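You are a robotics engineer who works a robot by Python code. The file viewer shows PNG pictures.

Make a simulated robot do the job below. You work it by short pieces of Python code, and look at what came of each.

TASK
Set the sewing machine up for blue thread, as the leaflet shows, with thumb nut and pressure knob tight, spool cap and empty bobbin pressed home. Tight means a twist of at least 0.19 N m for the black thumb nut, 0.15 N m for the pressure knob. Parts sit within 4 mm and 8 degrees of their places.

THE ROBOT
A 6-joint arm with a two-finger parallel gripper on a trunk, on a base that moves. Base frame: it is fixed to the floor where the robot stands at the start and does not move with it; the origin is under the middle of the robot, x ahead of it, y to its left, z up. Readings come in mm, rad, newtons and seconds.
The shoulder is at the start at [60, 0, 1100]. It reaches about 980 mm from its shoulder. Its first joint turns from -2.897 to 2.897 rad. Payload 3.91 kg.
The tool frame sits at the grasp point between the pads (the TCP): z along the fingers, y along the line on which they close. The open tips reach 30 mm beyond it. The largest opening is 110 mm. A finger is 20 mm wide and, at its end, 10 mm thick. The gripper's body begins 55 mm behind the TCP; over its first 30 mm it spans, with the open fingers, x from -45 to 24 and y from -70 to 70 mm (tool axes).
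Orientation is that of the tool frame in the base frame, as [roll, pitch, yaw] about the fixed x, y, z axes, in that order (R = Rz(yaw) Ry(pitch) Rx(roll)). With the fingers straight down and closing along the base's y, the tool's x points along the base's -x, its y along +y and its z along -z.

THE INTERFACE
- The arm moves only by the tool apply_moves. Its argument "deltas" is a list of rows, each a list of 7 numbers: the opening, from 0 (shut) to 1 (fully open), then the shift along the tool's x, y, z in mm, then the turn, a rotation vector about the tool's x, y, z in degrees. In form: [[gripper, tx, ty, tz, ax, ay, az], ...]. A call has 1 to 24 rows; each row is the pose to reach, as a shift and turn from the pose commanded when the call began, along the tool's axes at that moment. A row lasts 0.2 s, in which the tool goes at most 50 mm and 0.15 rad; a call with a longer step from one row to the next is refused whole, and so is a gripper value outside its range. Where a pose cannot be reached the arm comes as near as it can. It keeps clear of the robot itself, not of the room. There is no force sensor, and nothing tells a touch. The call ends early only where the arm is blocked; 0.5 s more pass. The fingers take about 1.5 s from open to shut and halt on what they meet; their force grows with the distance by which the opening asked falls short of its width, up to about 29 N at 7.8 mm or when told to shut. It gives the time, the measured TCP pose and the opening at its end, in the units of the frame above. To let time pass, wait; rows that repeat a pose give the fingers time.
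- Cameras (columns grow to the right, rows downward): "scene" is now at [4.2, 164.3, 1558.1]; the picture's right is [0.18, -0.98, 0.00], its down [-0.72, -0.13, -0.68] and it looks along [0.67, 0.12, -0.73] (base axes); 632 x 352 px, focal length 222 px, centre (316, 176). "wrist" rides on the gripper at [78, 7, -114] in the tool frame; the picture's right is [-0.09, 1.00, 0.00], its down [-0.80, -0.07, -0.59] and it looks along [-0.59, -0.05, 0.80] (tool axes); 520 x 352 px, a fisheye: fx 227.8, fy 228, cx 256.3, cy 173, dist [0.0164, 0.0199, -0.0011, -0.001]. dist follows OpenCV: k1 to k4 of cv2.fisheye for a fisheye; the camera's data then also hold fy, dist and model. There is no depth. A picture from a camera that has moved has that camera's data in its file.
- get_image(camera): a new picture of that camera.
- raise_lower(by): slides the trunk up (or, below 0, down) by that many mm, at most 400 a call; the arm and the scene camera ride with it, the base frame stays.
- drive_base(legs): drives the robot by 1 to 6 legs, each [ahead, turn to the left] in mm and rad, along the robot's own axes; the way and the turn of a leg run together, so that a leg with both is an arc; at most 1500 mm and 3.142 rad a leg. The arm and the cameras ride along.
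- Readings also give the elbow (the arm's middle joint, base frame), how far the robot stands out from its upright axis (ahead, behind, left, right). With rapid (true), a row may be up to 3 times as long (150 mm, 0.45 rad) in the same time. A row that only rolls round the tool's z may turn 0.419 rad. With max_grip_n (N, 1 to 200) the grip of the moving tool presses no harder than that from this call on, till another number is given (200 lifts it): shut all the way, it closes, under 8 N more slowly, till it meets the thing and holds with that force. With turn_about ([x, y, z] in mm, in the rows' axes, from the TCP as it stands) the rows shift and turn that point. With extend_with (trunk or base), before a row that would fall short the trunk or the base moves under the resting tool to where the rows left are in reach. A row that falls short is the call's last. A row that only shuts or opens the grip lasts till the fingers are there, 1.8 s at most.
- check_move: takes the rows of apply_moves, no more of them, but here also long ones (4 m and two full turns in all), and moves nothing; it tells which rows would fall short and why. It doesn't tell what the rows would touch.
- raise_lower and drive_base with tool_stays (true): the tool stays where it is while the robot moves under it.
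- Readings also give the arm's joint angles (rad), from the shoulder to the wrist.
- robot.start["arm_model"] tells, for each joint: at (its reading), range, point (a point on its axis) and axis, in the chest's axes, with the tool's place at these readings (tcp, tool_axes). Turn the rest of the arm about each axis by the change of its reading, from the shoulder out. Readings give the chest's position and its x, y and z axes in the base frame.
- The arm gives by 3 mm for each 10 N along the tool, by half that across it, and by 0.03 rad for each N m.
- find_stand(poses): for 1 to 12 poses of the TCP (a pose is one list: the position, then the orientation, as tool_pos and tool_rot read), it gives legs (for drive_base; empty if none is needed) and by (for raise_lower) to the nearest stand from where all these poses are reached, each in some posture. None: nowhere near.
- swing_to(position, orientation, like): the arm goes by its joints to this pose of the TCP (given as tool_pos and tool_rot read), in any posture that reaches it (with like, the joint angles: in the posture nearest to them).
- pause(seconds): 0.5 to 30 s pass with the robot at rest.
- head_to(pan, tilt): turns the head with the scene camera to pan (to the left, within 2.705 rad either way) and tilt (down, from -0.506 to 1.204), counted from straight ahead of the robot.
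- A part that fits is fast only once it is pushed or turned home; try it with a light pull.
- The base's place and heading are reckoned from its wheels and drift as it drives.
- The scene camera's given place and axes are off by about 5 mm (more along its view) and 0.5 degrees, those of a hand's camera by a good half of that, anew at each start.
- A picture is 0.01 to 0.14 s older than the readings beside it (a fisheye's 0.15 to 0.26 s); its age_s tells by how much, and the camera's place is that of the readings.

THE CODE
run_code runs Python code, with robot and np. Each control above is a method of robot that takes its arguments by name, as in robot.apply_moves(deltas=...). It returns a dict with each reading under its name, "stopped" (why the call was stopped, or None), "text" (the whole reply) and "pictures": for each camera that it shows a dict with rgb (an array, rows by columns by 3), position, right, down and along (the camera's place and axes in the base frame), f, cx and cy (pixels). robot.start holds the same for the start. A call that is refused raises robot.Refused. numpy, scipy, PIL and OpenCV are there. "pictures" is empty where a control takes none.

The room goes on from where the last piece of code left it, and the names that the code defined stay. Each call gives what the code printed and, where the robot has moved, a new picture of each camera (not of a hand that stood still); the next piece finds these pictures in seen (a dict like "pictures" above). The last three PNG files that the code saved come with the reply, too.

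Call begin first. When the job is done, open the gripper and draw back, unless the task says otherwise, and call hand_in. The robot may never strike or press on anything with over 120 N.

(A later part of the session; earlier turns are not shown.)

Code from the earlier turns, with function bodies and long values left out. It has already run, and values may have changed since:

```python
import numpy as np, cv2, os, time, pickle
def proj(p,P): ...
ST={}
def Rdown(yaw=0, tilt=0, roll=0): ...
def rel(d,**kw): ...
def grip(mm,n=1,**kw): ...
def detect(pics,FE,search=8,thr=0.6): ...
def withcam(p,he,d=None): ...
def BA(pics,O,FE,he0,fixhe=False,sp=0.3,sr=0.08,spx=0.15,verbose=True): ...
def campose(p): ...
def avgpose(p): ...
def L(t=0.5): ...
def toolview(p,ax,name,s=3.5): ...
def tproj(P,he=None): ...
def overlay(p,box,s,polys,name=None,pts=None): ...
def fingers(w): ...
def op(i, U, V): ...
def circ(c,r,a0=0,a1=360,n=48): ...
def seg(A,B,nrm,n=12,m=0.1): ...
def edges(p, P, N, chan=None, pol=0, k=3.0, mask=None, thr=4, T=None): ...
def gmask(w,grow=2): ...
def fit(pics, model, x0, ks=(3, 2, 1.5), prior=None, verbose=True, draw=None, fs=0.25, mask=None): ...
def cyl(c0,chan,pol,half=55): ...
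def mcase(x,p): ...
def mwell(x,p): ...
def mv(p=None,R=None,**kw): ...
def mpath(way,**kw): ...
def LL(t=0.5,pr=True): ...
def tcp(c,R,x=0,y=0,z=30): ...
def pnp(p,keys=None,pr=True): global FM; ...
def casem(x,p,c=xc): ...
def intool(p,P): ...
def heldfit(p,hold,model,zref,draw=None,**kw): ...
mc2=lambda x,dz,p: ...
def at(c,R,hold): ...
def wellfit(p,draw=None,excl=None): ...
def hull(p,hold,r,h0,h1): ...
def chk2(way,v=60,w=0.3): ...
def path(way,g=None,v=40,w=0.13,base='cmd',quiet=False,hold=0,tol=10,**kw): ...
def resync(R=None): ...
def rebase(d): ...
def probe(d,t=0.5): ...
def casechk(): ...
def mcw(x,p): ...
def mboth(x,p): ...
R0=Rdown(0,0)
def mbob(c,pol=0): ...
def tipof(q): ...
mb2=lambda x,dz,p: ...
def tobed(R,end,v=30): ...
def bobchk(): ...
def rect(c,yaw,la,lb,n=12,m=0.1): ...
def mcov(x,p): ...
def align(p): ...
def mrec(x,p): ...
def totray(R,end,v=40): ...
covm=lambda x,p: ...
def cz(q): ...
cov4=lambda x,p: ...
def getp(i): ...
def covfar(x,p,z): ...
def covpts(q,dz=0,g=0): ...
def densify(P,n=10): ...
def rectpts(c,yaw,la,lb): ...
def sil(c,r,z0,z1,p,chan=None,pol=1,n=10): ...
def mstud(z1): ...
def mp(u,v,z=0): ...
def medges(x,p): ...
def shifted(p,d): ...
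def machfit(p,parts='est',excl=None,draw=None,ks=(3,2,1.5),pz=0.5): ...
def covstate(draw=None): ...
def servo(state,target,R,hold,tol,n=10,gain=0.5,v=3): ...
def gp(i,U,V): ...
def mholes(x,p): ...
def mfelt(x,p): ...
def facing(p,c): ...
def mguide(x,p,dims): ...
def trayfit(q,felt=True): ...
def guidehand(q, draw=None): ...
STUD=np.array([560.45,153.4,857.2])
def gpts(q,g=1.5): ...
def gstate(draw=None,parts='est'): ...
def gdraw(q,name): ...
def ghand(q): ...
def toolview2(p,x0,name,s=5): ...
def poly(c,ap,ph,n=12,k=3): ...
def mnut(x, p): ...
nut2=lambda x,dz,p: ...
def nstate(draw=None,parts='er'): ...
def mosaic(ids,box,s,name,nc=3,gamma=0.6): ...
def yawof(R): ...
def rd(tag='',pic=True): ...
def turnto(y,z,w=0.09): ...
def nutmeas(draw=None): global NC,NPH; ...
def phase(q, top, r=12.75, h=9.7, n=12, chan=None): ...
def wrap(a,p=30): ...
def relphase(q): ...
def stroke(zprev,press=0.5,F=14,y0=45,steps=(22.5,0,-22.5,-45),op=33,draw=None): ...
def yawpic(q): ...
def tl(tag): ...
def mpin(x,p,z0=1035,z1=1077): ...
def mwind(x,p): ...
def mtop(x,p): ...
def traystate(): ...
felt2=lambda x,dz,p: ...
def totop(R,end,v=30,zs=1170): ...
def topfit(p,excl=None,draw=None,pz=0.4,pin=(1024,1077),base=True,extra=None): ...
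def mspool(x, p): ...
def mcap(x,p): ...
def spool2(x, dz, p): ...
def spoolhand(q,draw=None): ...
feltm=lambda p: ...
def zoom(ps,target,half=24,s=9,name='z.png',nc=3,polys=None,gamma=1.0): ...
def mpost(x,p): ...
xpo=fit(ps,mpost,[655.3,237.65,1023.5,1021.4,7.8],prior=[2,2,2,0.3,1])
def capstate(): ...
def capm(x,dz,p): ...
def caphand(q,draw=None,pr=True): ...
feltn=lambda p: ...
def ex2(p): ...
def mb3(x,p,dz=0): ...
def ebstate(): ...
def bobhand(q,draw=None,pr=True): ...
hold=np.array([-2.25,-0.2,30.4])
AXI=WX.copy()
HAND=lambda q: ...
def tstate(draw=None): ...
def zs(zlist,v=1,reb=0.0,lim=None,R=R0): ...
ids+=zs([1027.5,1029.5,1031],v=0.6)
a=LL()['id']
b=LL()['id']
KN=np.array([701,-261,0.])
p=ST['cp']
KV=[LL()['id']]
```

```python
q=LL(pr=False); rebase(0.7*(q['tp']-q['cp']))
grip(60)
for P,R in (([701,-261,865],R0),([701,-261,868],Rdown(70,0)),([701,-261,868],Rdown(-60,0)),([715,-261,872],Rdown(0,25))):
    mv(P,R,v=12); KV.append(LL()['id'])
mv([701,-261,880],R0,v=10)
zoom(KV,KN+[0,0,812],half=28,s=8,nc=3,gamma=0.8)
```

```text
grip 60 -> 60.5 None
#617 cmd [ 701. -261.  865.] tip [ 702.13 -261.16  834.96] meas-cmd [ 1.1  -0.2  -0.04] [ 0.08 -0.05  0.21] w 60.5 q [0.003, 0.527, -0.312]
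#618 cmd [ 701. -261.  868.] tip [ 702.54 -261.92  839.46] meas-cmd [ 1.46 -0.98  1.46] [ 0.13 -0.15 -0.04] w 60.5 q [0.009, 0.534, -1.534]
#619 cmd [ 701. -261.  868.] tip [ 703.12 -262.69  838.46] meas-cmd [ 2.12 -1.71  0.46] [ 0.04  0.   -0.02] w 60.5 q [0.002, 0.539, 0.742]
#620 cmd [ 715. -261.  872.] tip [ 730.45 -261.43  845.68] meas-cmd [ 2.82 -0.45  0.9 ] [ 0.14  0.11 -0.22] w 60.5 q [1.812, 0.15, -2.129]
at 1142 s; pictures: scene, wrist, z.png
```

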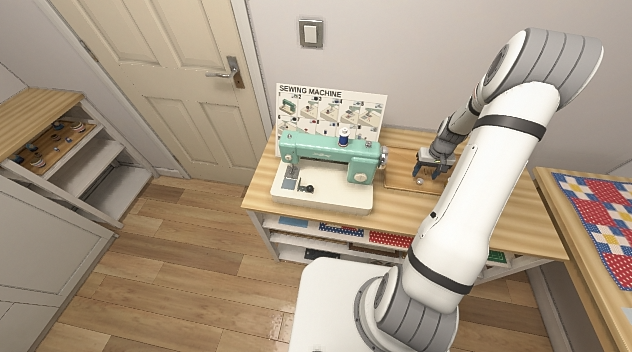

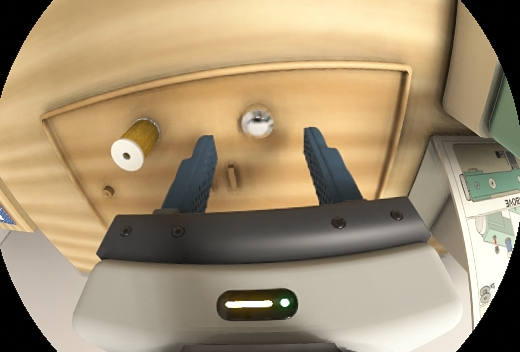

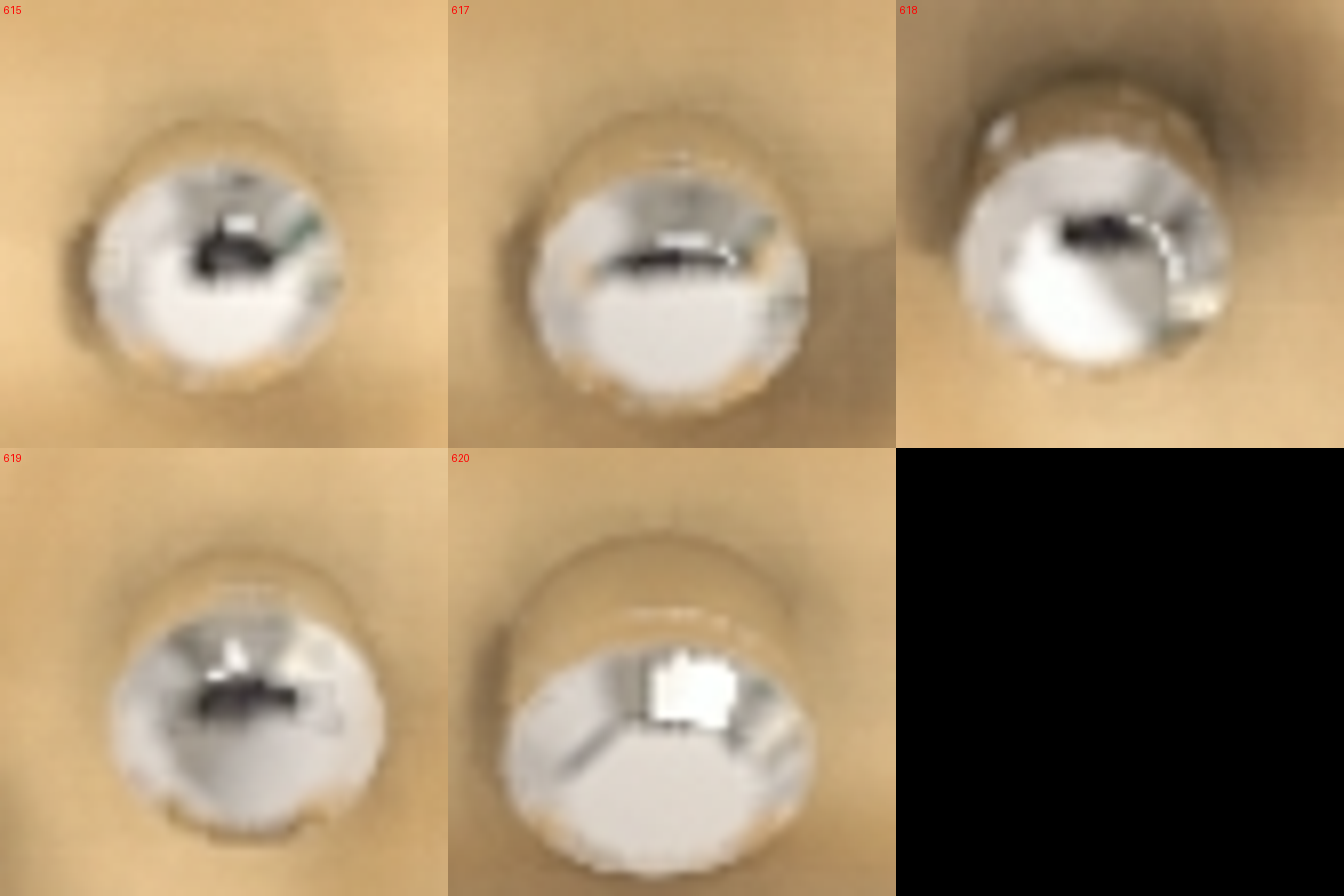

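```python
print(ST['q'])
ps=[getp(i) for i in KV]
def mkn(x,p):
    f=facing(p,x); ch=(-0.7,0,1)
    return [(*circ([x[0],x[1],x[2]],x[3],f-105,f+105,40),ch,-1)]
xk=fit(ps,mkn,[701,-261,817.5,12.3],prior=[3,3,4,2],ks=(4,2.5,1.5)); print(xk)
for p in ps: print(p['id'],fit([p],lambda x,p:mkn([x[0],x[1],*xk[2:]],p),xk[:2],verbose=False)-xk[:2])
K0=np.array([xk[0],xk[1],0])
zoom(KV,KN+[0,0,812],half=28,s=8,nc=3,gamma=0.8,polys=lambda p:[circ(K0+[0,0,xk[2]],xk[3],n=30)[0],circ(K0+[0,0,805.3],xk[3],n=30)[0],circ(K0+[0,0,823],7.5,n=16)[0]])
```

```text
[0.333, 0.707, 0.0, 1.874, -0.002, 0.56, -0.302]
fit [ 703.51 -262.3   821.05   13.03] n 200 mad 0.351
[ 703.51 -262.3   821.05   13.03]
615 [-0.15 -0.08]
617 [0.67 0.55]
618 [0.26 0.1 ]
619 [-0.31  0.2 ]
620 [ 0.31 -0.87]
at 1142 s; pictures: z.png
```

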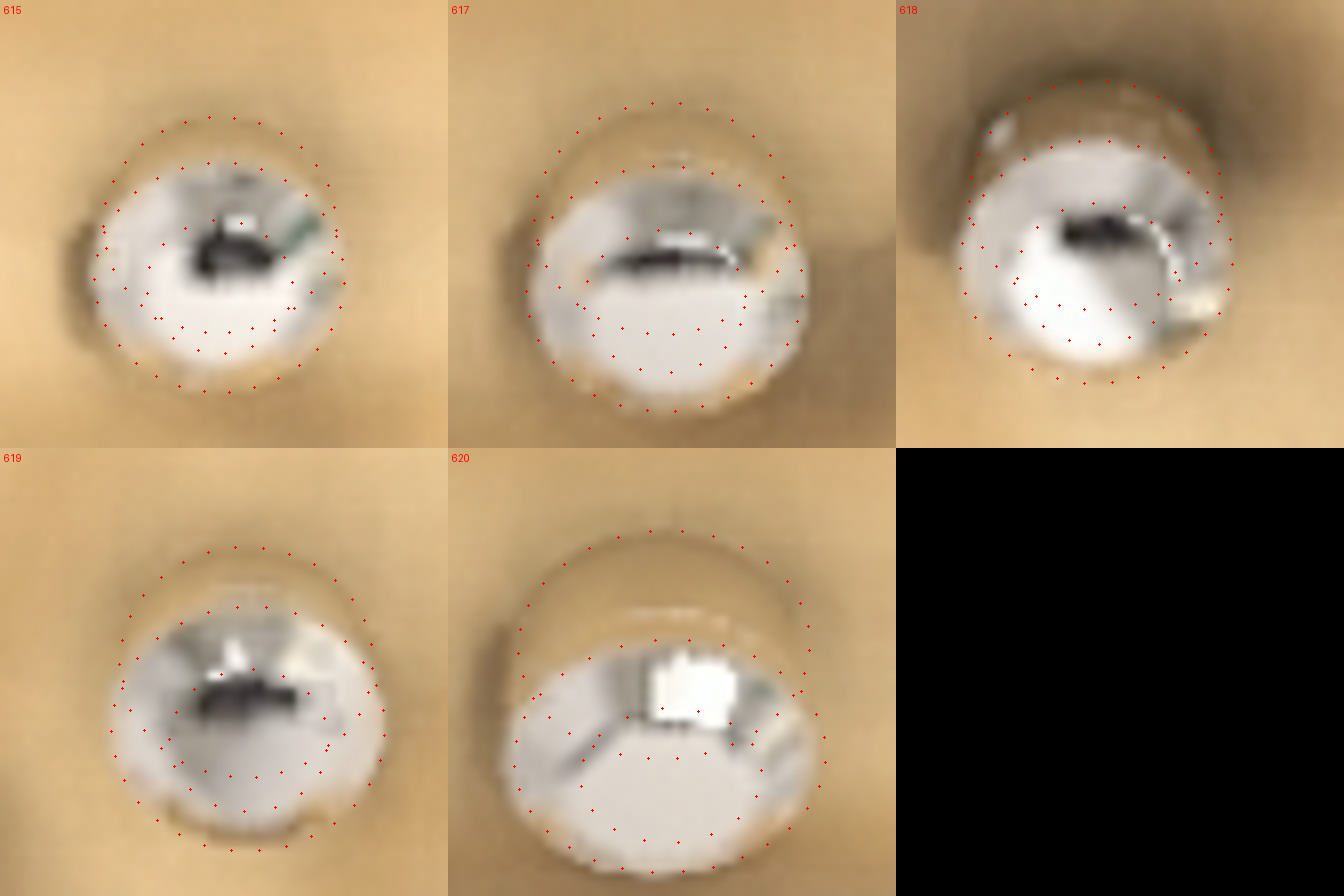

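```python
hold=np.array([0,-0.25,30.]); grip(40)
def knstate(draw='k.png'):
    q=LL(pr=False); d=fit([q],lambda d,p:[(c[0]-d,)+tuple(c[1:]) for c in mkn(xk,p)],[0,0,0],ks=(3,2,1.5),prior=[1,1,0.3],mask=gmask(q['w']),verbose=False,draw=draw)
    q=shifted(q,d); c=q['tp']+q['tR']@hold; print('#%d'%q['id'],'pt-knob',c-K0,'true-cmd',q['tp']-q['cp'],'d',d,'w',q['w']); return q,c
for z,v in ((836,8),(820,5),(811,3)):
    mv(at(K0+[0,0,z],R0,hold),R0,v=v); q,c=knstate(); rebase(0.5*(q['tp']-q['cp']))
q,c=servo(knstate,K0+[0,0,807.2],R0,hold,[0.6,0.6,0.8],n=5,gain=0.5,v=2)
```

```text
grip 40 -> 40.4 None
#621 pt-knob [  1.75  -1.41 837.36] true-cmd [ 1.75 -1.41  1.36] d [0.45 0.12 0.27] w 40.4
#622 pt-knob [ -0.49  -0.45 821.64] true-cmd [-0.49 -0.41  1.64] d [-0.7   0.23  2.23] w 40.4
#623 pt-knob [  1.76  -0.35 809.68] true-cmd [ 1.74 -0.35 -1.32] d [-0.55  0.33 -0.2 ] w 40.4
#624 pt-knob [  0.51  -0.25 807.58] true-cmd [ 0.49 -0.22  0.38] d [0.26 0.63 0.08] w 40.4
ok
at 1149 s; pictures: scene, wrist, k.png
```

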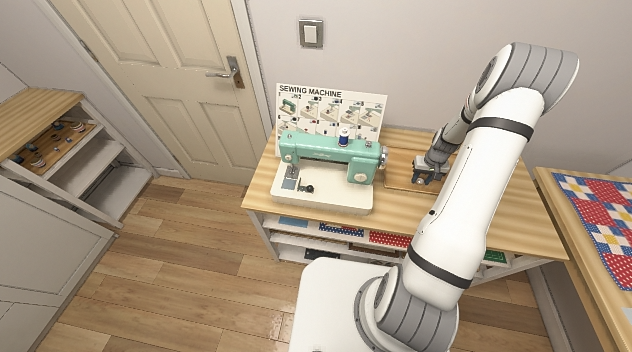

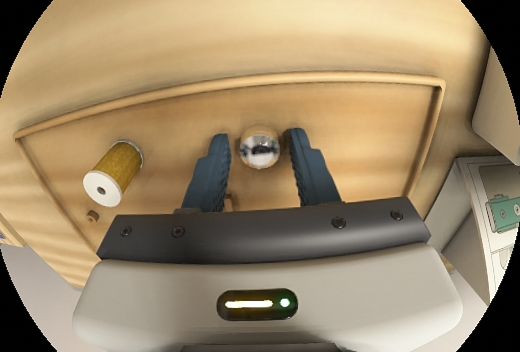

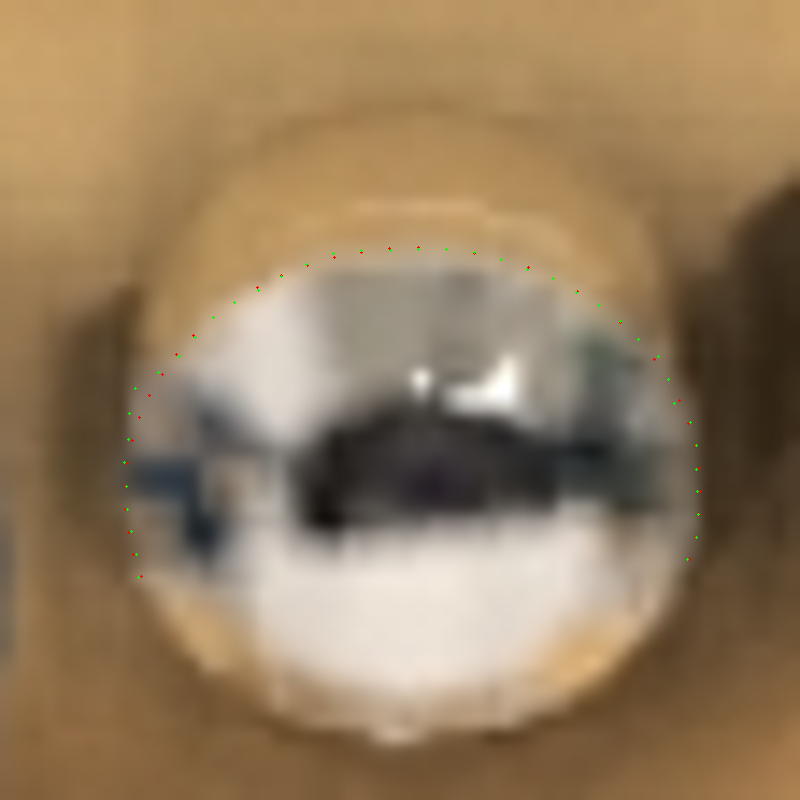

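```python
grip(0,max_grip_n=14); q,c=knstate(None); a=q['id']
hold=intool(q,K0+[0,0,805.3]); print('hold',hold)
rel([0,0,25],v=5); b=LL()['id']
POST=np.array([655.15,237.85,0])
p=ST['cp']; mpath([([p[0],p[1],950],R0),([725,-240,1170],R0),([640,60,1180],R0),([655,237,1170],R0),(at(POST+[0,0,1075],R0,hold),R0)],v=30)
q=LL()
mosaic([624,a,b,q['id']],(228,112,292,180),7,'m.png',2,gamma=0.8)
```

```text
grip 0 -> 25.1 None
#625 pt-knob [  0.78  -0.12 807.36] true-cmd [ 0.8  -0.08  0.16] d [-0.37 -0.07 -0.04] w 25.0
hold [ 0.78 -0.13 32.06]
t 1152.0 p [ 703.57 -263.44  862.7 ] yaw,tilt,roll [-0.05 -0.   -0.03] w 25.0 q [0.333, 0.745, 0.0, 1.869, -0.002, 0.527, -0.3] stopped None
#626 cmd [ 703.51 -262.05  862.2 ] tip [ 704.   -262.64  831.68] meas-cmd [ 0.49 -0.55 -0.52] [-0.06  0.01 -0.01] w 25.0 q [-0.002, 0.527, -0.3]
#627 cmd [ 655.93  237.98 1107.06] tip [ 658.06  238.86 1077.59] meas-cmd [2.15 0.89 0.53] [-0.03  0.03 -0.04] w 25.0 q [-0.002, 1.124, 0.658]
at 1160 s; pictures: scene, wrist, m.png
```

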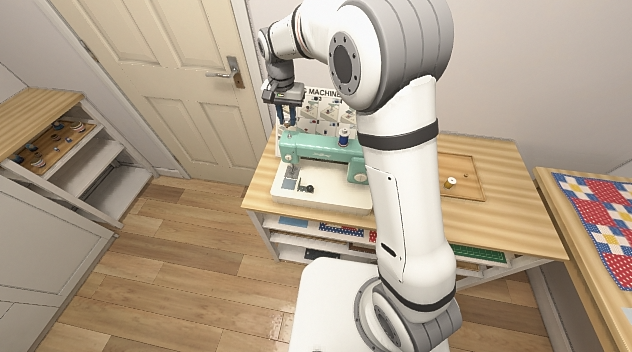

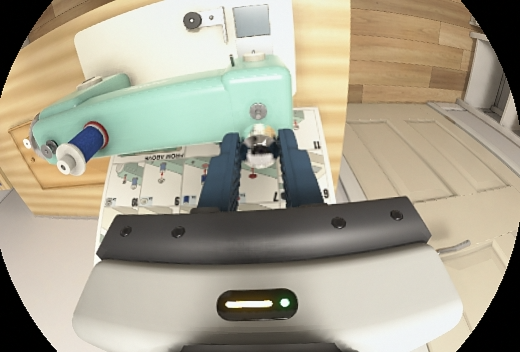

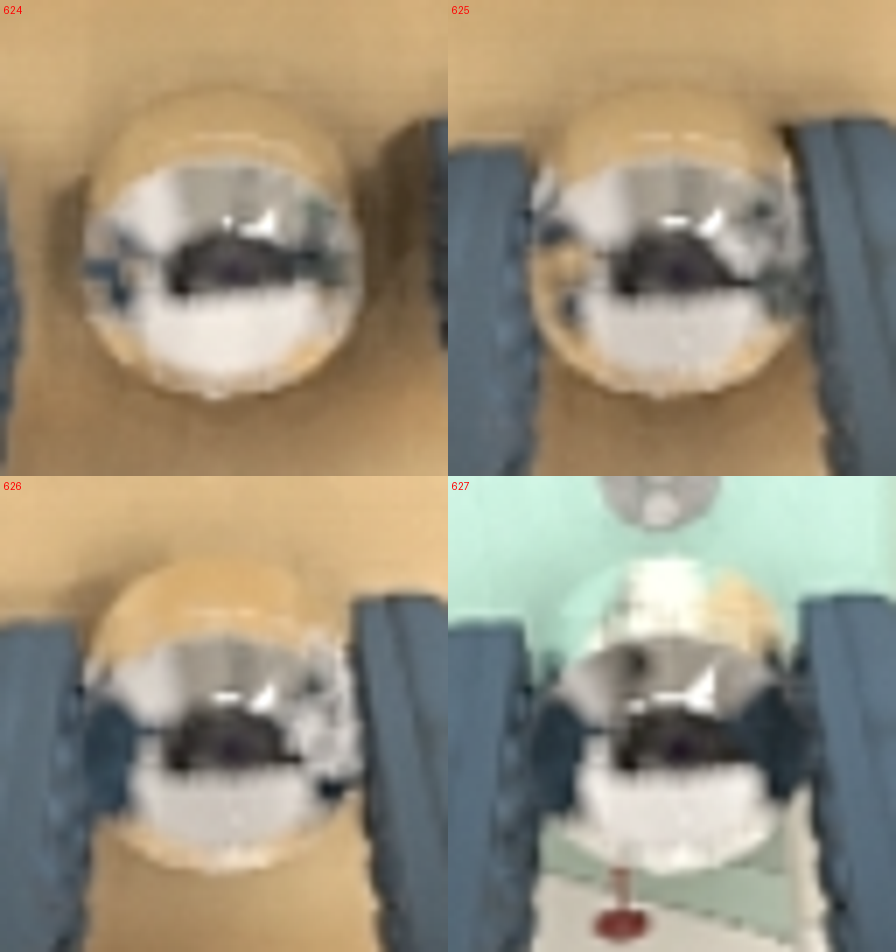

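```python
print(STUD)
AXI=POST.copy(); HR=(14.5,-1,21)
NUTP=np.array([STUD[0],STUD[1],857.2+12.0])
def mnutl(x,p):
    f=facing(p,x); return [(*circ(x[:3],12.7,f+100,f+260,20),None,1),(*circ([x[0],x[1],x[2]-9.7],12.7,f-70,f+70,16),None,1)]
def hfit(p,use='pfn',excl=True,draw=None,pz=1.5):
    M=gmask(p['w']).copy()
    if excl is not False: cv2.fillConvexPoly(M,cv2.convexHull(proj(p,hull(p,hold,*HR) if excl is True else excl).round().astype(np.int32)),1)
    def m(x,p):
        cs=[]
        if 'p' in use: cs+=mpost(xpo,p)
        if 'f' in use: cs+=feltm(p)
        if 'n' in use: cs+=mnutl(NUTP,p)
        return [(c[0]-x,)+tuple(c[1:]) for c in cs]
    d=fit([p],m,[0,0,0],ks=(2.5,1.5,1.2),prior=[1,1,pz],mask=M,draw=draw,verbose=False); return shifted(p,d),d
def knhand(q,draw=None):
    b=q['tp']+q['tR']@hold
    def m(x,p):
        f=facing(p,x); return [(*circ([x[0],x[1],b[2]],13.0,f-25,f+55,20),(1,-1,0),-1)]
    x=fit([q],m,b[:2],ks=(2,1.2),prior=[2,0.3],draw=draw,verbose=False); return intool(q,[x[0],x[1],b[2]])
print(knhand(q,'k.png'))
q1,d=hfit(q,'pf'); print(d,q1['tp']-q1['cp']); rebase(0.7*(q1['tp']-q1['cp']))
QS=[q1]
for z in (1058,1046):
    mv(at(AXI+[0,0,z],R0,hold),R0,v=5); q=LL(pr=False); q1,d=hfit(q,'pf'); QS.append(q1); print(q['id'],d,q1['tp']-q1['cp'],knhand(q)); rebase(0.5*(q1['tp']-q1['cp']))
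for q1 in QS: print(fit([q1],mnutl,NUTP,prior=[3,3,0.3],ks=(3,2,1.2),verbose=False,draw='n.png'))
```

```text
[560.45 153.4  857.2 ]
[ 0.72  0.05 32.06]
[-0.17 -0.47 -0.83] [ 1.98  0.42 -0.3 ]
628 [ 0.2   0.61 -1.92] [-0.46  0.23 -0.59] [ 0.78 -0.13 32.06]
629 [ 0.82  0.28 -0.34] [0.14 0.29 0.65] [ 0.78 -0.13 32.06]
[559.66 152.19 869.27]
[559.66 152.22 869.28]
[559.8  152.17 869.36]
at 1163 s; pictures: scene, wrist, k.png, n.png
```

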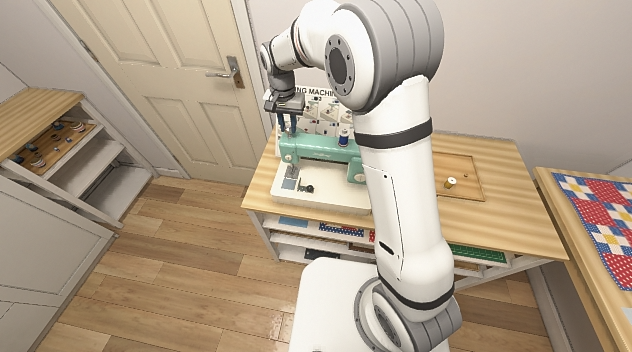

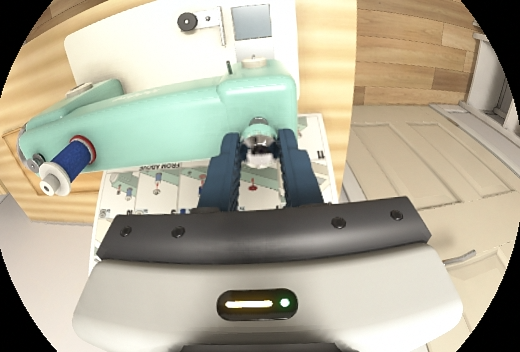

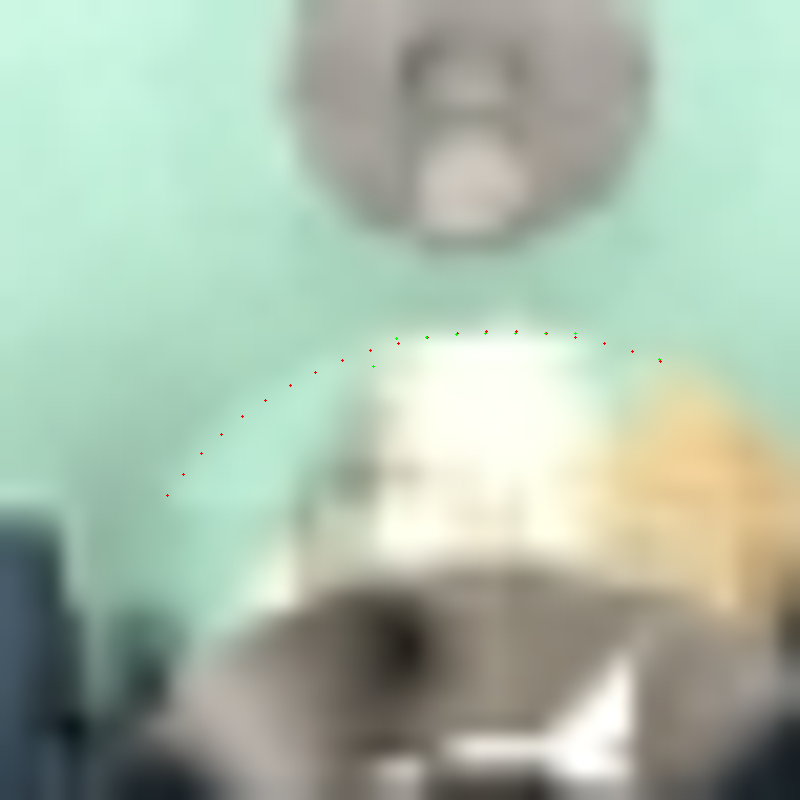

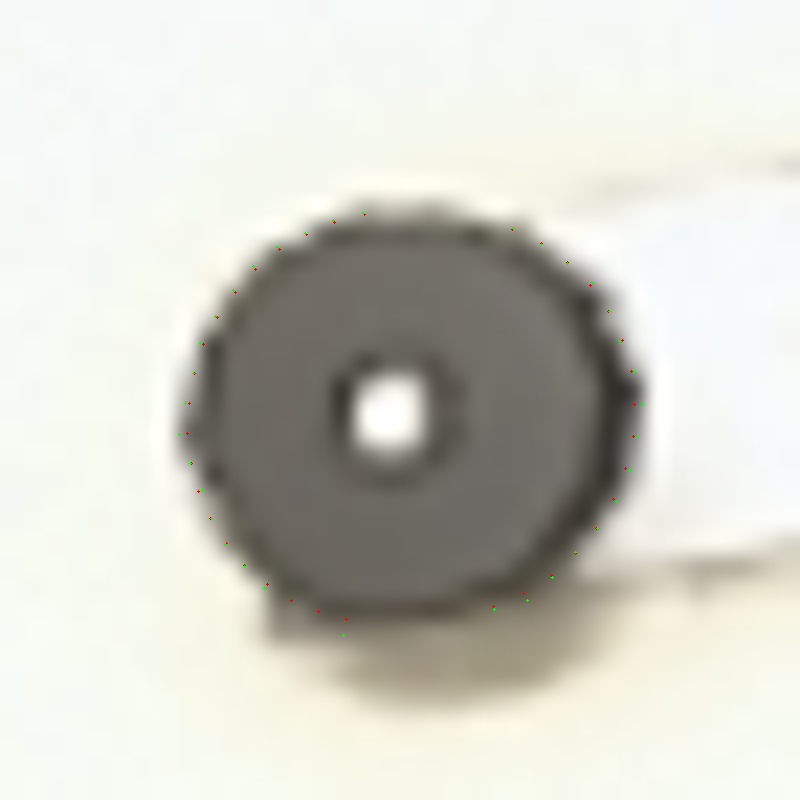

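```python
NUTP=np.array([559.7,152.2,869.3]); AXI=np.array([655.05,237.97,0]); hold=np.array([0.75,-0.15,32.06])
def hstate(draw=None,pr=True):
    q=LL(pr=False); q,d=hfit(q,draw=draw); c=q['tp']+q['tR']@hold; dd=q['tp']-q['cp']
    if pr: print('#%d hand %.2f  xy %.2f %.2f  t-c'%(q['id'],c[2],*(c-AXI)[:2]),dd,'w %.1f d'%q['w'],d)
    return q,c
def hs(zlist,v=1,reb=0.0,lim=None,R=R0):
    out=[]
    for z in zlist:
        mv(at(AXI+[0,0,z],R,hold),R,v=v); q,c=hstate(); dd=q['tp']-q['cp']
        if reb: rebase([reb*dd[0],reb*dd[1],0])
        out.append(q['id'])
        if lim and dd[2]>lim: print('resistance'); break
    return out
q,c=servo(hstate,AXI+[0,0,1038.5],R0,hold,[0.4,0.4,1.0],n=8,gain=0.5)
ids=hs([1036.8,1035.3,1033.8,1032.3,1030.8,1029.3,1027.8,1026.3,1024.8],reb=0.4,lim=1.8)
mosaic(ids,(228,106,292,180),5,'m.png',4,gamma=0.9)
```

```text
#630 hand 1037.61  xy 0.46 -0.70  t-c [ 0.5  -0.67 -0.9 ] w 25.0 d [ 0.15 -0.45 -1.52]
#631 hand 1037.57  xy 0.47 -0.73  t-c [ 0.51 -0.71 -0.93] w 25.0 d [ 0.18 -0.44 -1.55]
#632 hand 1038.31  xy -0.67 0.39  t-c [-0.66  0.44 -0.19] w 25.0 d [ 0.34  0.5  -0.71]
#633 hand 1038.43  xy -0.22 0.44  t-c [-0.2   0.48 -0.07] w 25.0 d [ 0.55  0.58 -0.96]
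#634 hand 1038.99  xy 0.13 -0.74  t-c [ 0.13 -0.71  0.49] w 25.0 d [-0.32  0.43 -1.38]
#635 hand 1037.63  xy -0.78 0.42  t-c [-0.77  0.45 -0.87] w 25.0 d [ 0.18  0.03 -1.8 ]
#636 hand 1039.13  xy -0.44 -0.54  t-c [-0.46 -0.52  0.63] w 25.0 d [-0.16  0.91 -1.  ]
#637 hand 1038.21  xy -0.03 0.78  t-c [ 0.01  0.82 -0.29] w 25.0 d [ 0.48  0.37 -1.08]
not converged
#638 hand 1037.87  xy 0.15 -0.22  t-c [ 0.17 -0.19  1.07] w 25.0 d [-0.37  0.18 -0.96]
#639 hand 1035.73  xy 0.89 -1.03  t-c [ 0.84 -0.99  0.44] w 25.0 d [ 0.24  0.72 -1.05]
#640 hand 1034.08  xy -0.04 0.60  t-c [-0.11  0.64  0.29] w 25.0 d [ 0.61  0.2  -0.95]
#641 hand 1032.45  xy -0.52 0.59  t-c [-0.63  0.65  0.15] w 25.0 d [-0.28  0.88 -0.74]
#642 hand 1030.65  xy -0.24 0.43  t-c [-0.22  0.48 -0.16] w 25.0 d [-0.37 -0.15 -0.73]
#643 hand 1030.15  xy -0.03 -0.08  t-c [-0.08 -0.08  0.85] w 25.1 d [-0.66 -0.39 -1.31]
#644 hand 1028.80  xy -0.22 0.65  t-c [-0.24  0.7   1.  ] w 25.1 d [-0.91  0.91 -1.03]
#645 hand 1028.92  xy -0.18 0.47  t-c [-0.27  0.48  2.62] w 25.1 d [-0.97  0.69 -0.93]
resistance
at 1181 s; pictures: scene, wrist, m.png
```

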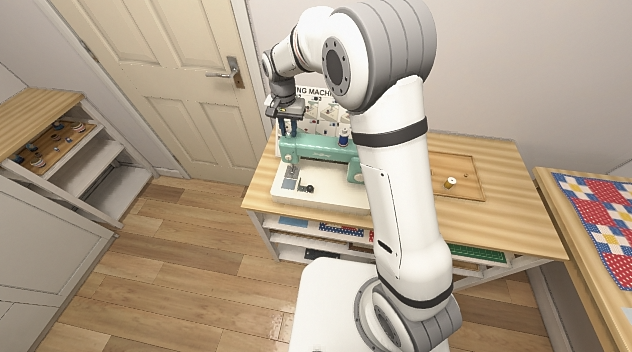

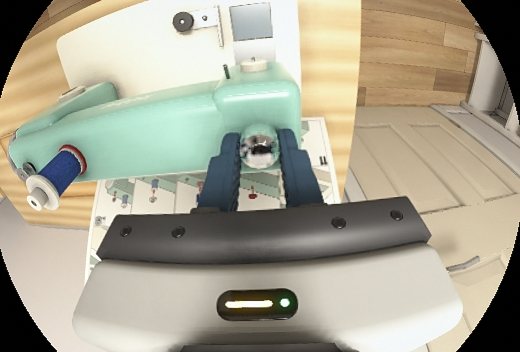

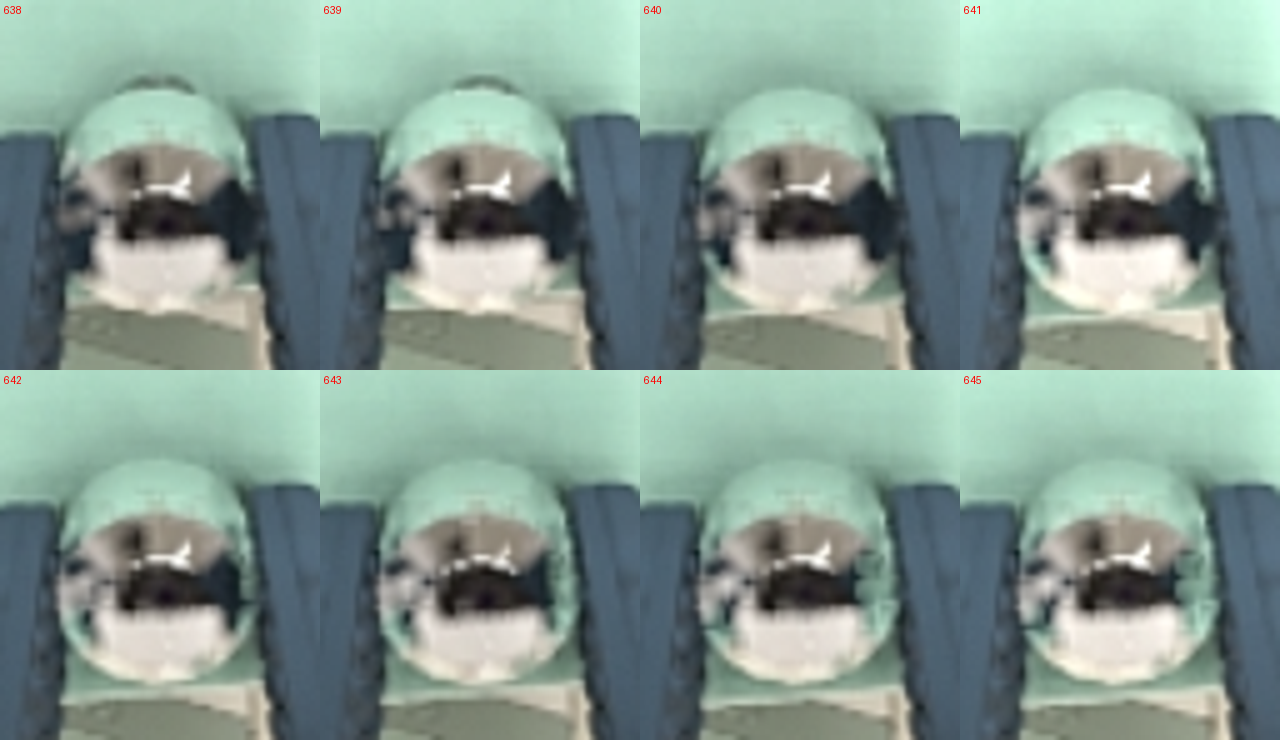

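```python
AX=AXI.copy()
def kturn(ys,z0,z1,w0=None,w=0.12):
    out=[]; ids=[]; stop=False; w0=w0 or ST['w']
    for k,y in enumerate(ys):
        turnto(y,z0+(z1-z0)*(k+1)/len(ys),w=w); q=LL(pr=False); ids.append(q['id'])
        lag=wrap360(yawof(q['tR'])-yawof(q['cR'])); dd=q['tp']-q['cp']
        out.append('y%.0f lag %.2f dw %.1f d(%.1f %.1f %.1f)'%(y,lag,q['w']-w0,*dd))
        if q['w']-w0>0.7 or lag>0.5: stop=True; break
    print('   ',' | '.join(out)); return ids,stop
wrap360=lambda a:(a+180)%360-180
def kmeas(z0,draw=None):
    q=LL(pr=False); q,d=hfit(q,'fn',excl=False)
    def m(x,p):
        f=facing(p,AXI); return [(*circ([AXI[0],AXI[1]+x[1],x[0]+15.75],13.03,f-45,f+45,30),(1,-1,0),-1)]
    x=fit([q],m,[z0,0],ks=(2.5,1.5),draw=draw,verbose=False)
    print('#%d knob bottom %.2f db %.2f'%(q['id'],x[0],x[1]),'hand',q['tp']+q['tR']@hold-AXI,'t-c',q['tp']-q['cp']); return x[0],q
KZ=[]
z,q=kmeas(1028.9,'k.png'); KZ.append(z)
turnto(0,1028.0)
ids,stop=kturn([-25,-50,-75,-100],1028.0,1027.6)
grip(34); turnto(0,1028.5,w=0.25); z,q=kmeas(1028.6,'k.png'); KZ.append(z)
```

```text
#646 knob bottom 1028.90 db 0.29 hand [  -0.16    0.46 1028.88] t-c [-0.14  0.27  2.58]
    y-25 lag -0.09 dw 0.0 d(0.6 -0.0 1.8) | y-50 lag -0.20 dw 0.0 d(0.5 0.7 1.5) | y-75 lag -0.19 dw 0.0 d(-0.1 1.4 1.1) | y-100 lag -0.17 dw 0.0 d(0.2 0.3 1.7)
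grip 34 -> 34.0 None
#651 knob bottom 1029.72 db 0.04 hand [   0.59   -0.35 1028.6 ] t-c [ 0.61 -0.48  0.1 ]
at 1191 s; pictures: scene, wrist, k.png
```

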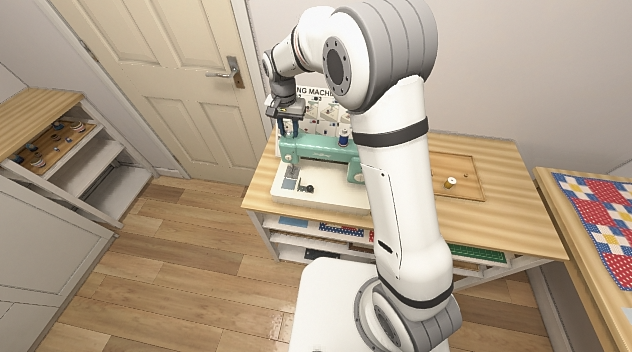

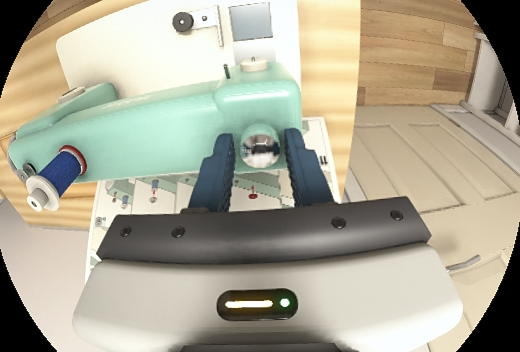

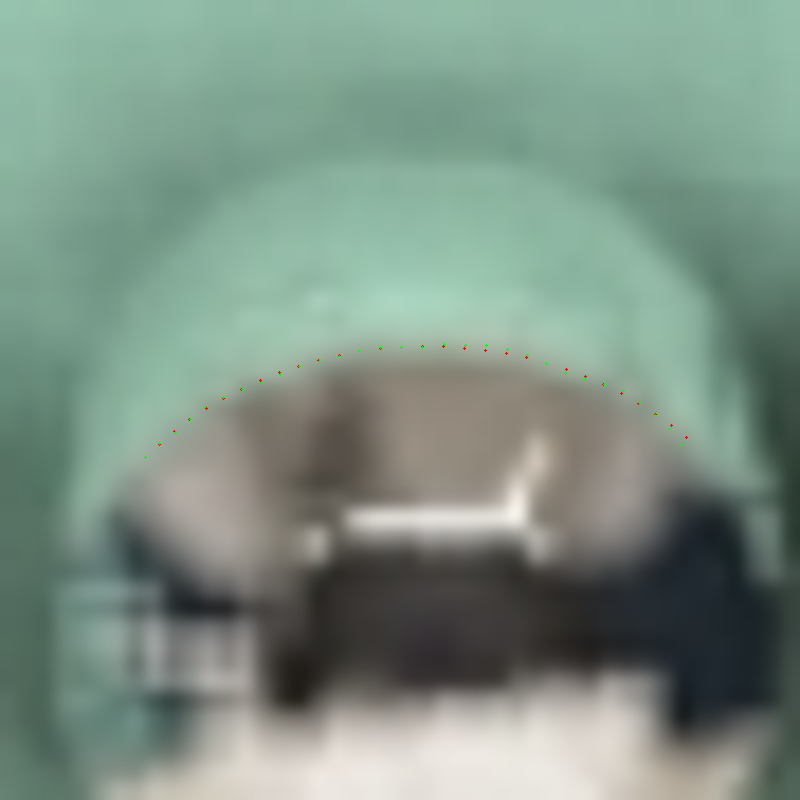

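```python
hold=np.array([0.0,-0.15,32.06]); TOT=[100]
def kstroke(zg,F=14,ys=(60,20,-20,-60,-100),y0=100,press=0.6):
    turnto(y0,zg,w=0.25); grip(0,max_grip_n=F); q=LL(pr=False); w0=q['w']; print('   grip w %.1f'%w0,'d',q['tp']-q['cp'],'lag %.2f'%wrap360(yawof(q['tR'])-yawof(q['cR'])))
    ids,stop=kturn(ys,zg-press,zg-press-0.55,w0); TOT[0]+=y0-yawof(ST['cR'])
    grip(34); turnto(0,zg,w=0.25); z,q=kmeas(KZ[-1],'k.png'); KZ.append(z); rebase(0.4*(q['tp']-q['cp'])); print('   total',TOT[0])
    return stop
rebase(0.4*(q['tp']-q['cp']))
zg=1029.0
for i in range(3):
    if kstroke(zg): break
    zg-=0.55
```

```text
grip 0 -> 25.3 None
   grip w 25.3 d [ 0.51 -1.19  0.84] lag -0.09
    y60 lag 0.21 dw 0.0 d(0.9 -1.2 1.7) | y20 lag -0.20 dw 0.0 d(-0.3 -0.5 1.3) | y-20 lag -0.11 dw 0.0 d(-0.2 -0.2 1.6) | y-60 lag -0.20 dw 0.0 d(-0.0 -0.5 1.2) | y-100 lag 0.04 dw 0.0 d(0.2 -0.4 1.1)
grip 34 -> 34.7 None
#658 knob bottom 1029.04 db 0.03 hand [   0.73   -0.22 1030.41] t-c [ 0.8  -0.33  1.41]
   total 300.0
grip 0 -> 24.7 None
   grip w 24.7 d [-0.31 -0.21  1.21] lag -0.01
    y60 lag -0.15 dw 0.0 d(-0.3 -0.9 1.9) | y20 lag -0.03 dw 0.0 d(0.1 -0.0 2.0) | y-20 lag -0.02 dw 0.0 d(0.4 0.0 1.0) | y-60 lag -0.02 dw 0.0 d(-0.2 0.2 1.4) | y-100 lag -0.19 dw 0.0 d(0.3 0.1 1.4)
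grip 34 -> 33.5 None
#665 knob bottom 1028.30 db -0.01 hand [  -1.27   -0.06 1027.27] t-c [-1.36 -0.08 -1.18]
   total 500.0
grip 0 -> 25.2 None
   grip w 25.2 d [-0.14 -0.14  1.19] lag -0.04
    y60 lag 0.10 dw 0.0 d(0.1 -0.5 2.1) | y20 lag 0.02 dw 0.0 d(-0.4 -0.2 1.5) | y-20 lag 0.08 dw 0.0 d(-0.2 -0.2 1.9) | y-60 lag -0.02 dw 0.0 d(0.3 -0.8 2.0) | y-100 lag -0.38 dw 0.0 d(0.4 -0.8 1.3)
grip 34 -> 34.3 None
#672 knob bottom 1027.48 db 0.11 hand [   0.13    0.63 1028.01] t-c [0.19 0.57 0.11]
   total 700.0
at 1241 s; pictures: scene, wrist, k.png
```

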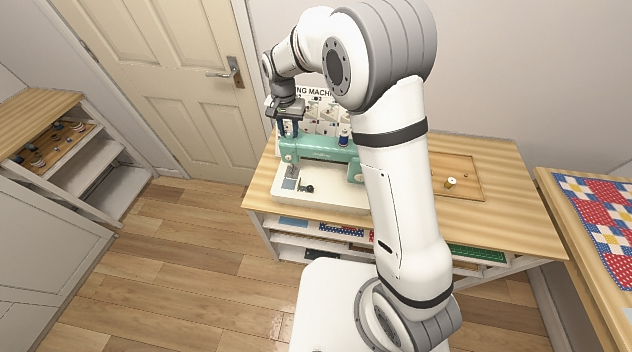

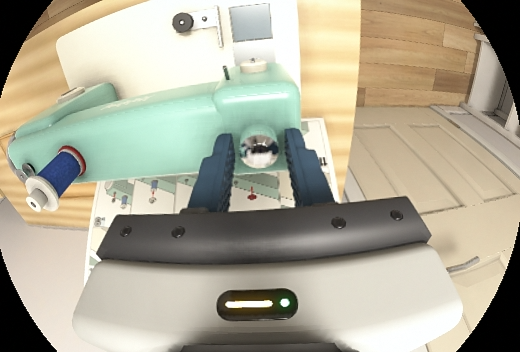

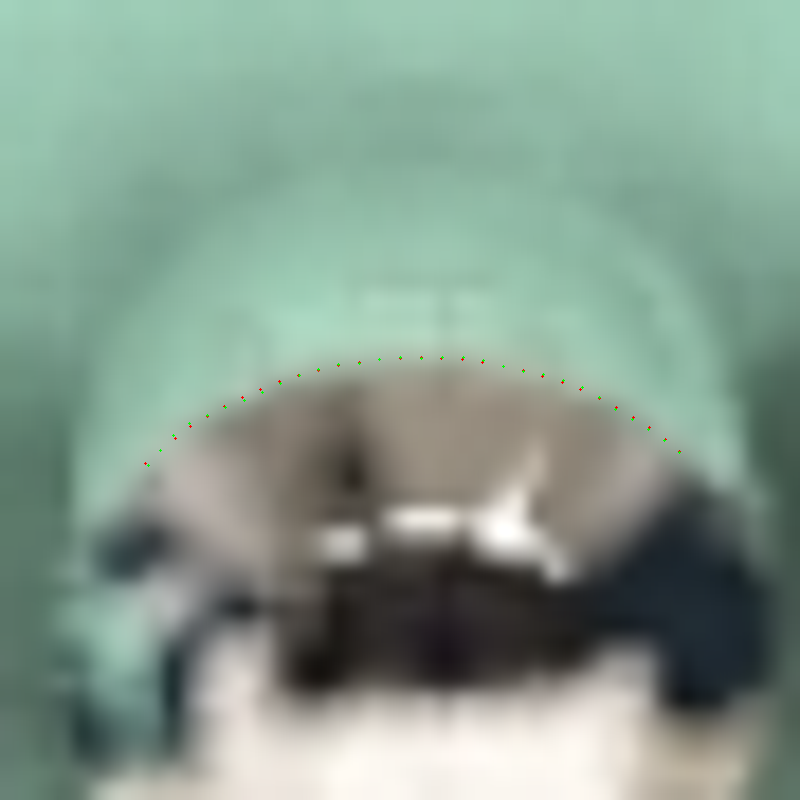

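```python
for i in range(4):
    zg=KZ[-1]-0.5
    if kstroke(zg): print('stop'); break
print(np.round(KZ,2))
```

```text
grip 0 -> 24.9 None
   grip w 24.9 d [0.32 0.67 0.67] lag 0.13
    y60 lag -0.20 dw 0.0 d(0.3 0.5 1.4) | y20 lag -0.21 dw 0.0 d(0.5 0.1 2.1) | y-20 lag -0.36 dw 0.0 d(1.0 -0.5 2.0) | y-60 lag -0.23 dw 0.0 d(-0.1 -0.3 1.2) | y-100 lag -0.23 dw 0.0 d(-0.2 -0.9 1.5)
grip 34 -> 34.0 None
#679 knob bottom 1027.05 db 0.23 hand [  -0.      0.14 1027.07] t-c [0.01 0.17 0.09]
   total 900.0
grip 0 -> 25.4 None
   grip w 25.4 d [ 0.79 -0.6   1.3 ] lag -0.05
    y60 lag 0.06 dw 0.0 d(-0.3 -0.5 2.3) | y20 lag -0.23 dw 0.0 d(0.7 -0.6 2.0) | y-20 lag -0.12 dw 0.0 d(0.2 -0.8 1.9) | y-60 lag -0.02 dw 0.0 d(-0.3 0.7 2.2) | y-100 lag -0.20 dw 0.0 d(-0.3 0.6 1.8)
grip 34 -> 34.5 None
#686 knob bottom 1026.84 db 0.07 hand [   0.41    0.78 1026.43] t-c [ 0.49  0.77 -0.12]
   total 1100.0
grip 0 -> 25.0 None
   grip w 25.0 d [-0.59  0.46  0.85] lag 0.01
    y60 lag -0.03 dw 0.0 d(-0.1 -0.0 1.6) | y20 lag 0.04 dw 0.0 d(0.2 0.5 2.3) | y-20 lag -0.20 dw 0.0 d(0.1 0.1 1.5) | y-60 lag -0.24 dw 0.0 d(0.2 0.3 1.7) | y-100 lag 0.27 dw 0.0 d(0.6 -0.5 1.2)
grip 34 -> 33.9 None
#693 knob bottom 1025.99 db 0.35 hand [   0.17    0.72 1027.5 ] t-c [0.09 0.6  1.16]
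   total 1300.0
grip 0 -> 25.3 None
   grip w 25.3 d [ 1.19 -0.47  1.4 ] lag 0.04
    y60 lag -0.09 dw -0.1 d(-0.8 -0.7 1.9) | y20 lag 0.16 dw -0.1 d(-1.1 -0.8 1.7) | y-20 lag 0.26 dw -0.1 d(-0.1 -0.6 1.8) | y-60 lag 0.08 dw -0.1 d(0.6 -0.3 0.2) | y-100 lag 0.00 dw 0.2 d(-0.2 -0.1 0.8)
grip 34 -> 34.2 None
#700 knob bottom 1025.62 db 0.20 hand [   0.5    -0.37 1024.8 ] t-c [ 0.41 -0.43 -0.69]
   total 1500.0
[1028.9  1029.72 1029.04 1028.3  1027.48 1027.05 1026.84 1025.99 1025.62]
at 1309 s; pictures: scene, wrist, k.png
```

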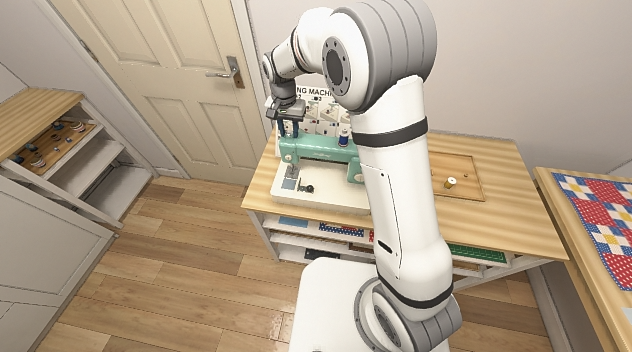

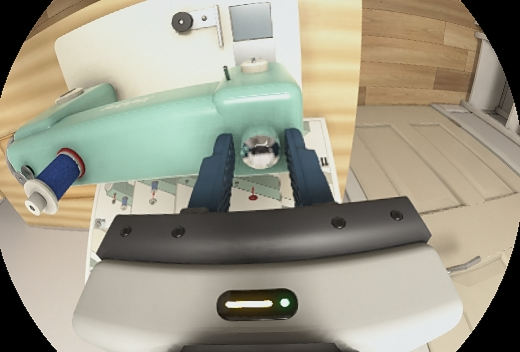

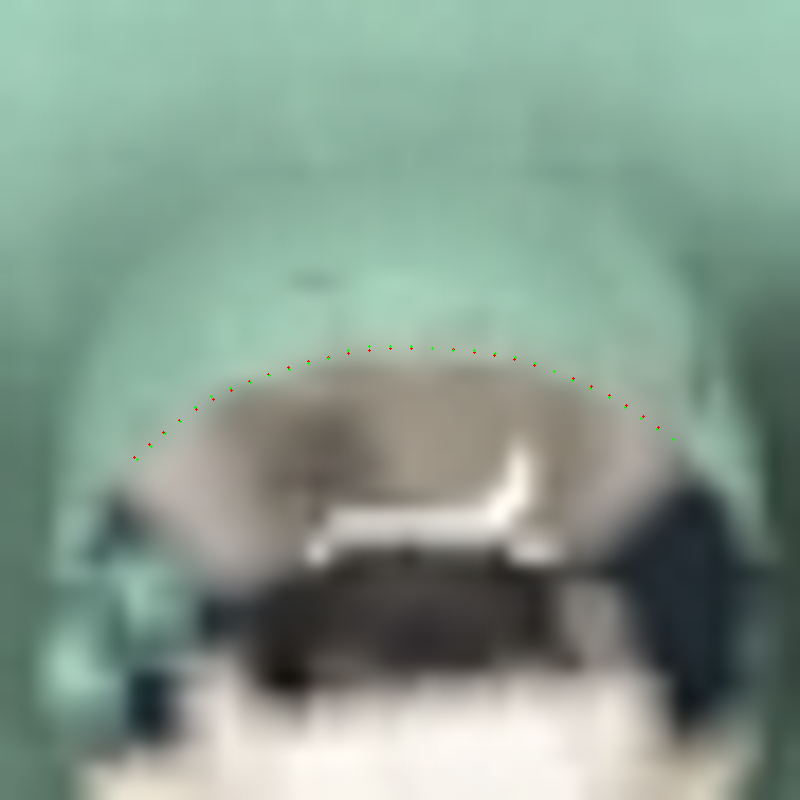

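```python
zg=1025.0
turnto(72,zg,w=0.25); grip(0,max_grip_n=200); q=LL(pr=False); w0=q['w']; print('grip w',w0,q['tp']-q['cp'],'lag %.2f'%wrap360(yawof(q['tR'])-yawof(q['cR'])))
TI=[q['id']]
for y in np.arange(60,-50,-12):
    turnto(y,zg-0.3,w=0.07); q=LL(pr=False); TI.append(q['id'])
    lag=wrap360(yawof(q['tR'])-yawof(q['cR'])); print('#%d y %.0f lag %.2f w %.1f'%(q['id'],y,lag,q['w']),q['tp']-q['cp'])
    if lag>0.9: break
mosaic(TI,(230,116,290,176),5,'m.png',4,gamma=0.9)
```

```text
grip 0 -> 25.4 None
grip w 24.9 [-0.16  0.61  0.45] lag 0.08
#702 y 60 lag 0.21 w 24.8 [0.83 0.02 0.76]
#703 y 48 lag 0.25 w 24.3 [-0.3   0.76  0.06]
#704 y 36 lag 0.47 w 24.5 [-0.33 -0.85  0.48]
#705 y 24 lag 0.31 w 24.7 [-0.07 -0.58  0.19]
#706 y 12 lag 0.34 w 24.8 [-0.81 -0.73  0.1 ]
#707 y 0 lag 0.31 w 24.8 [-0.71 -1.44  0.48]
#708 y -12 lag 0.21 w 24.7 [-1.41 -0.11  1.34]
#709 y -24 lag 0.62 w 25.0 [-1.06  0.02  1.45]
#710 y -36 lag 0.11 w 25.2 [0.87 0.68 1.21]
#711 y -48 lag 0.25 w 24.4 [-0.32  0.56  1.64]
at 1327 s; pictures: scene, wrist, m.png
```

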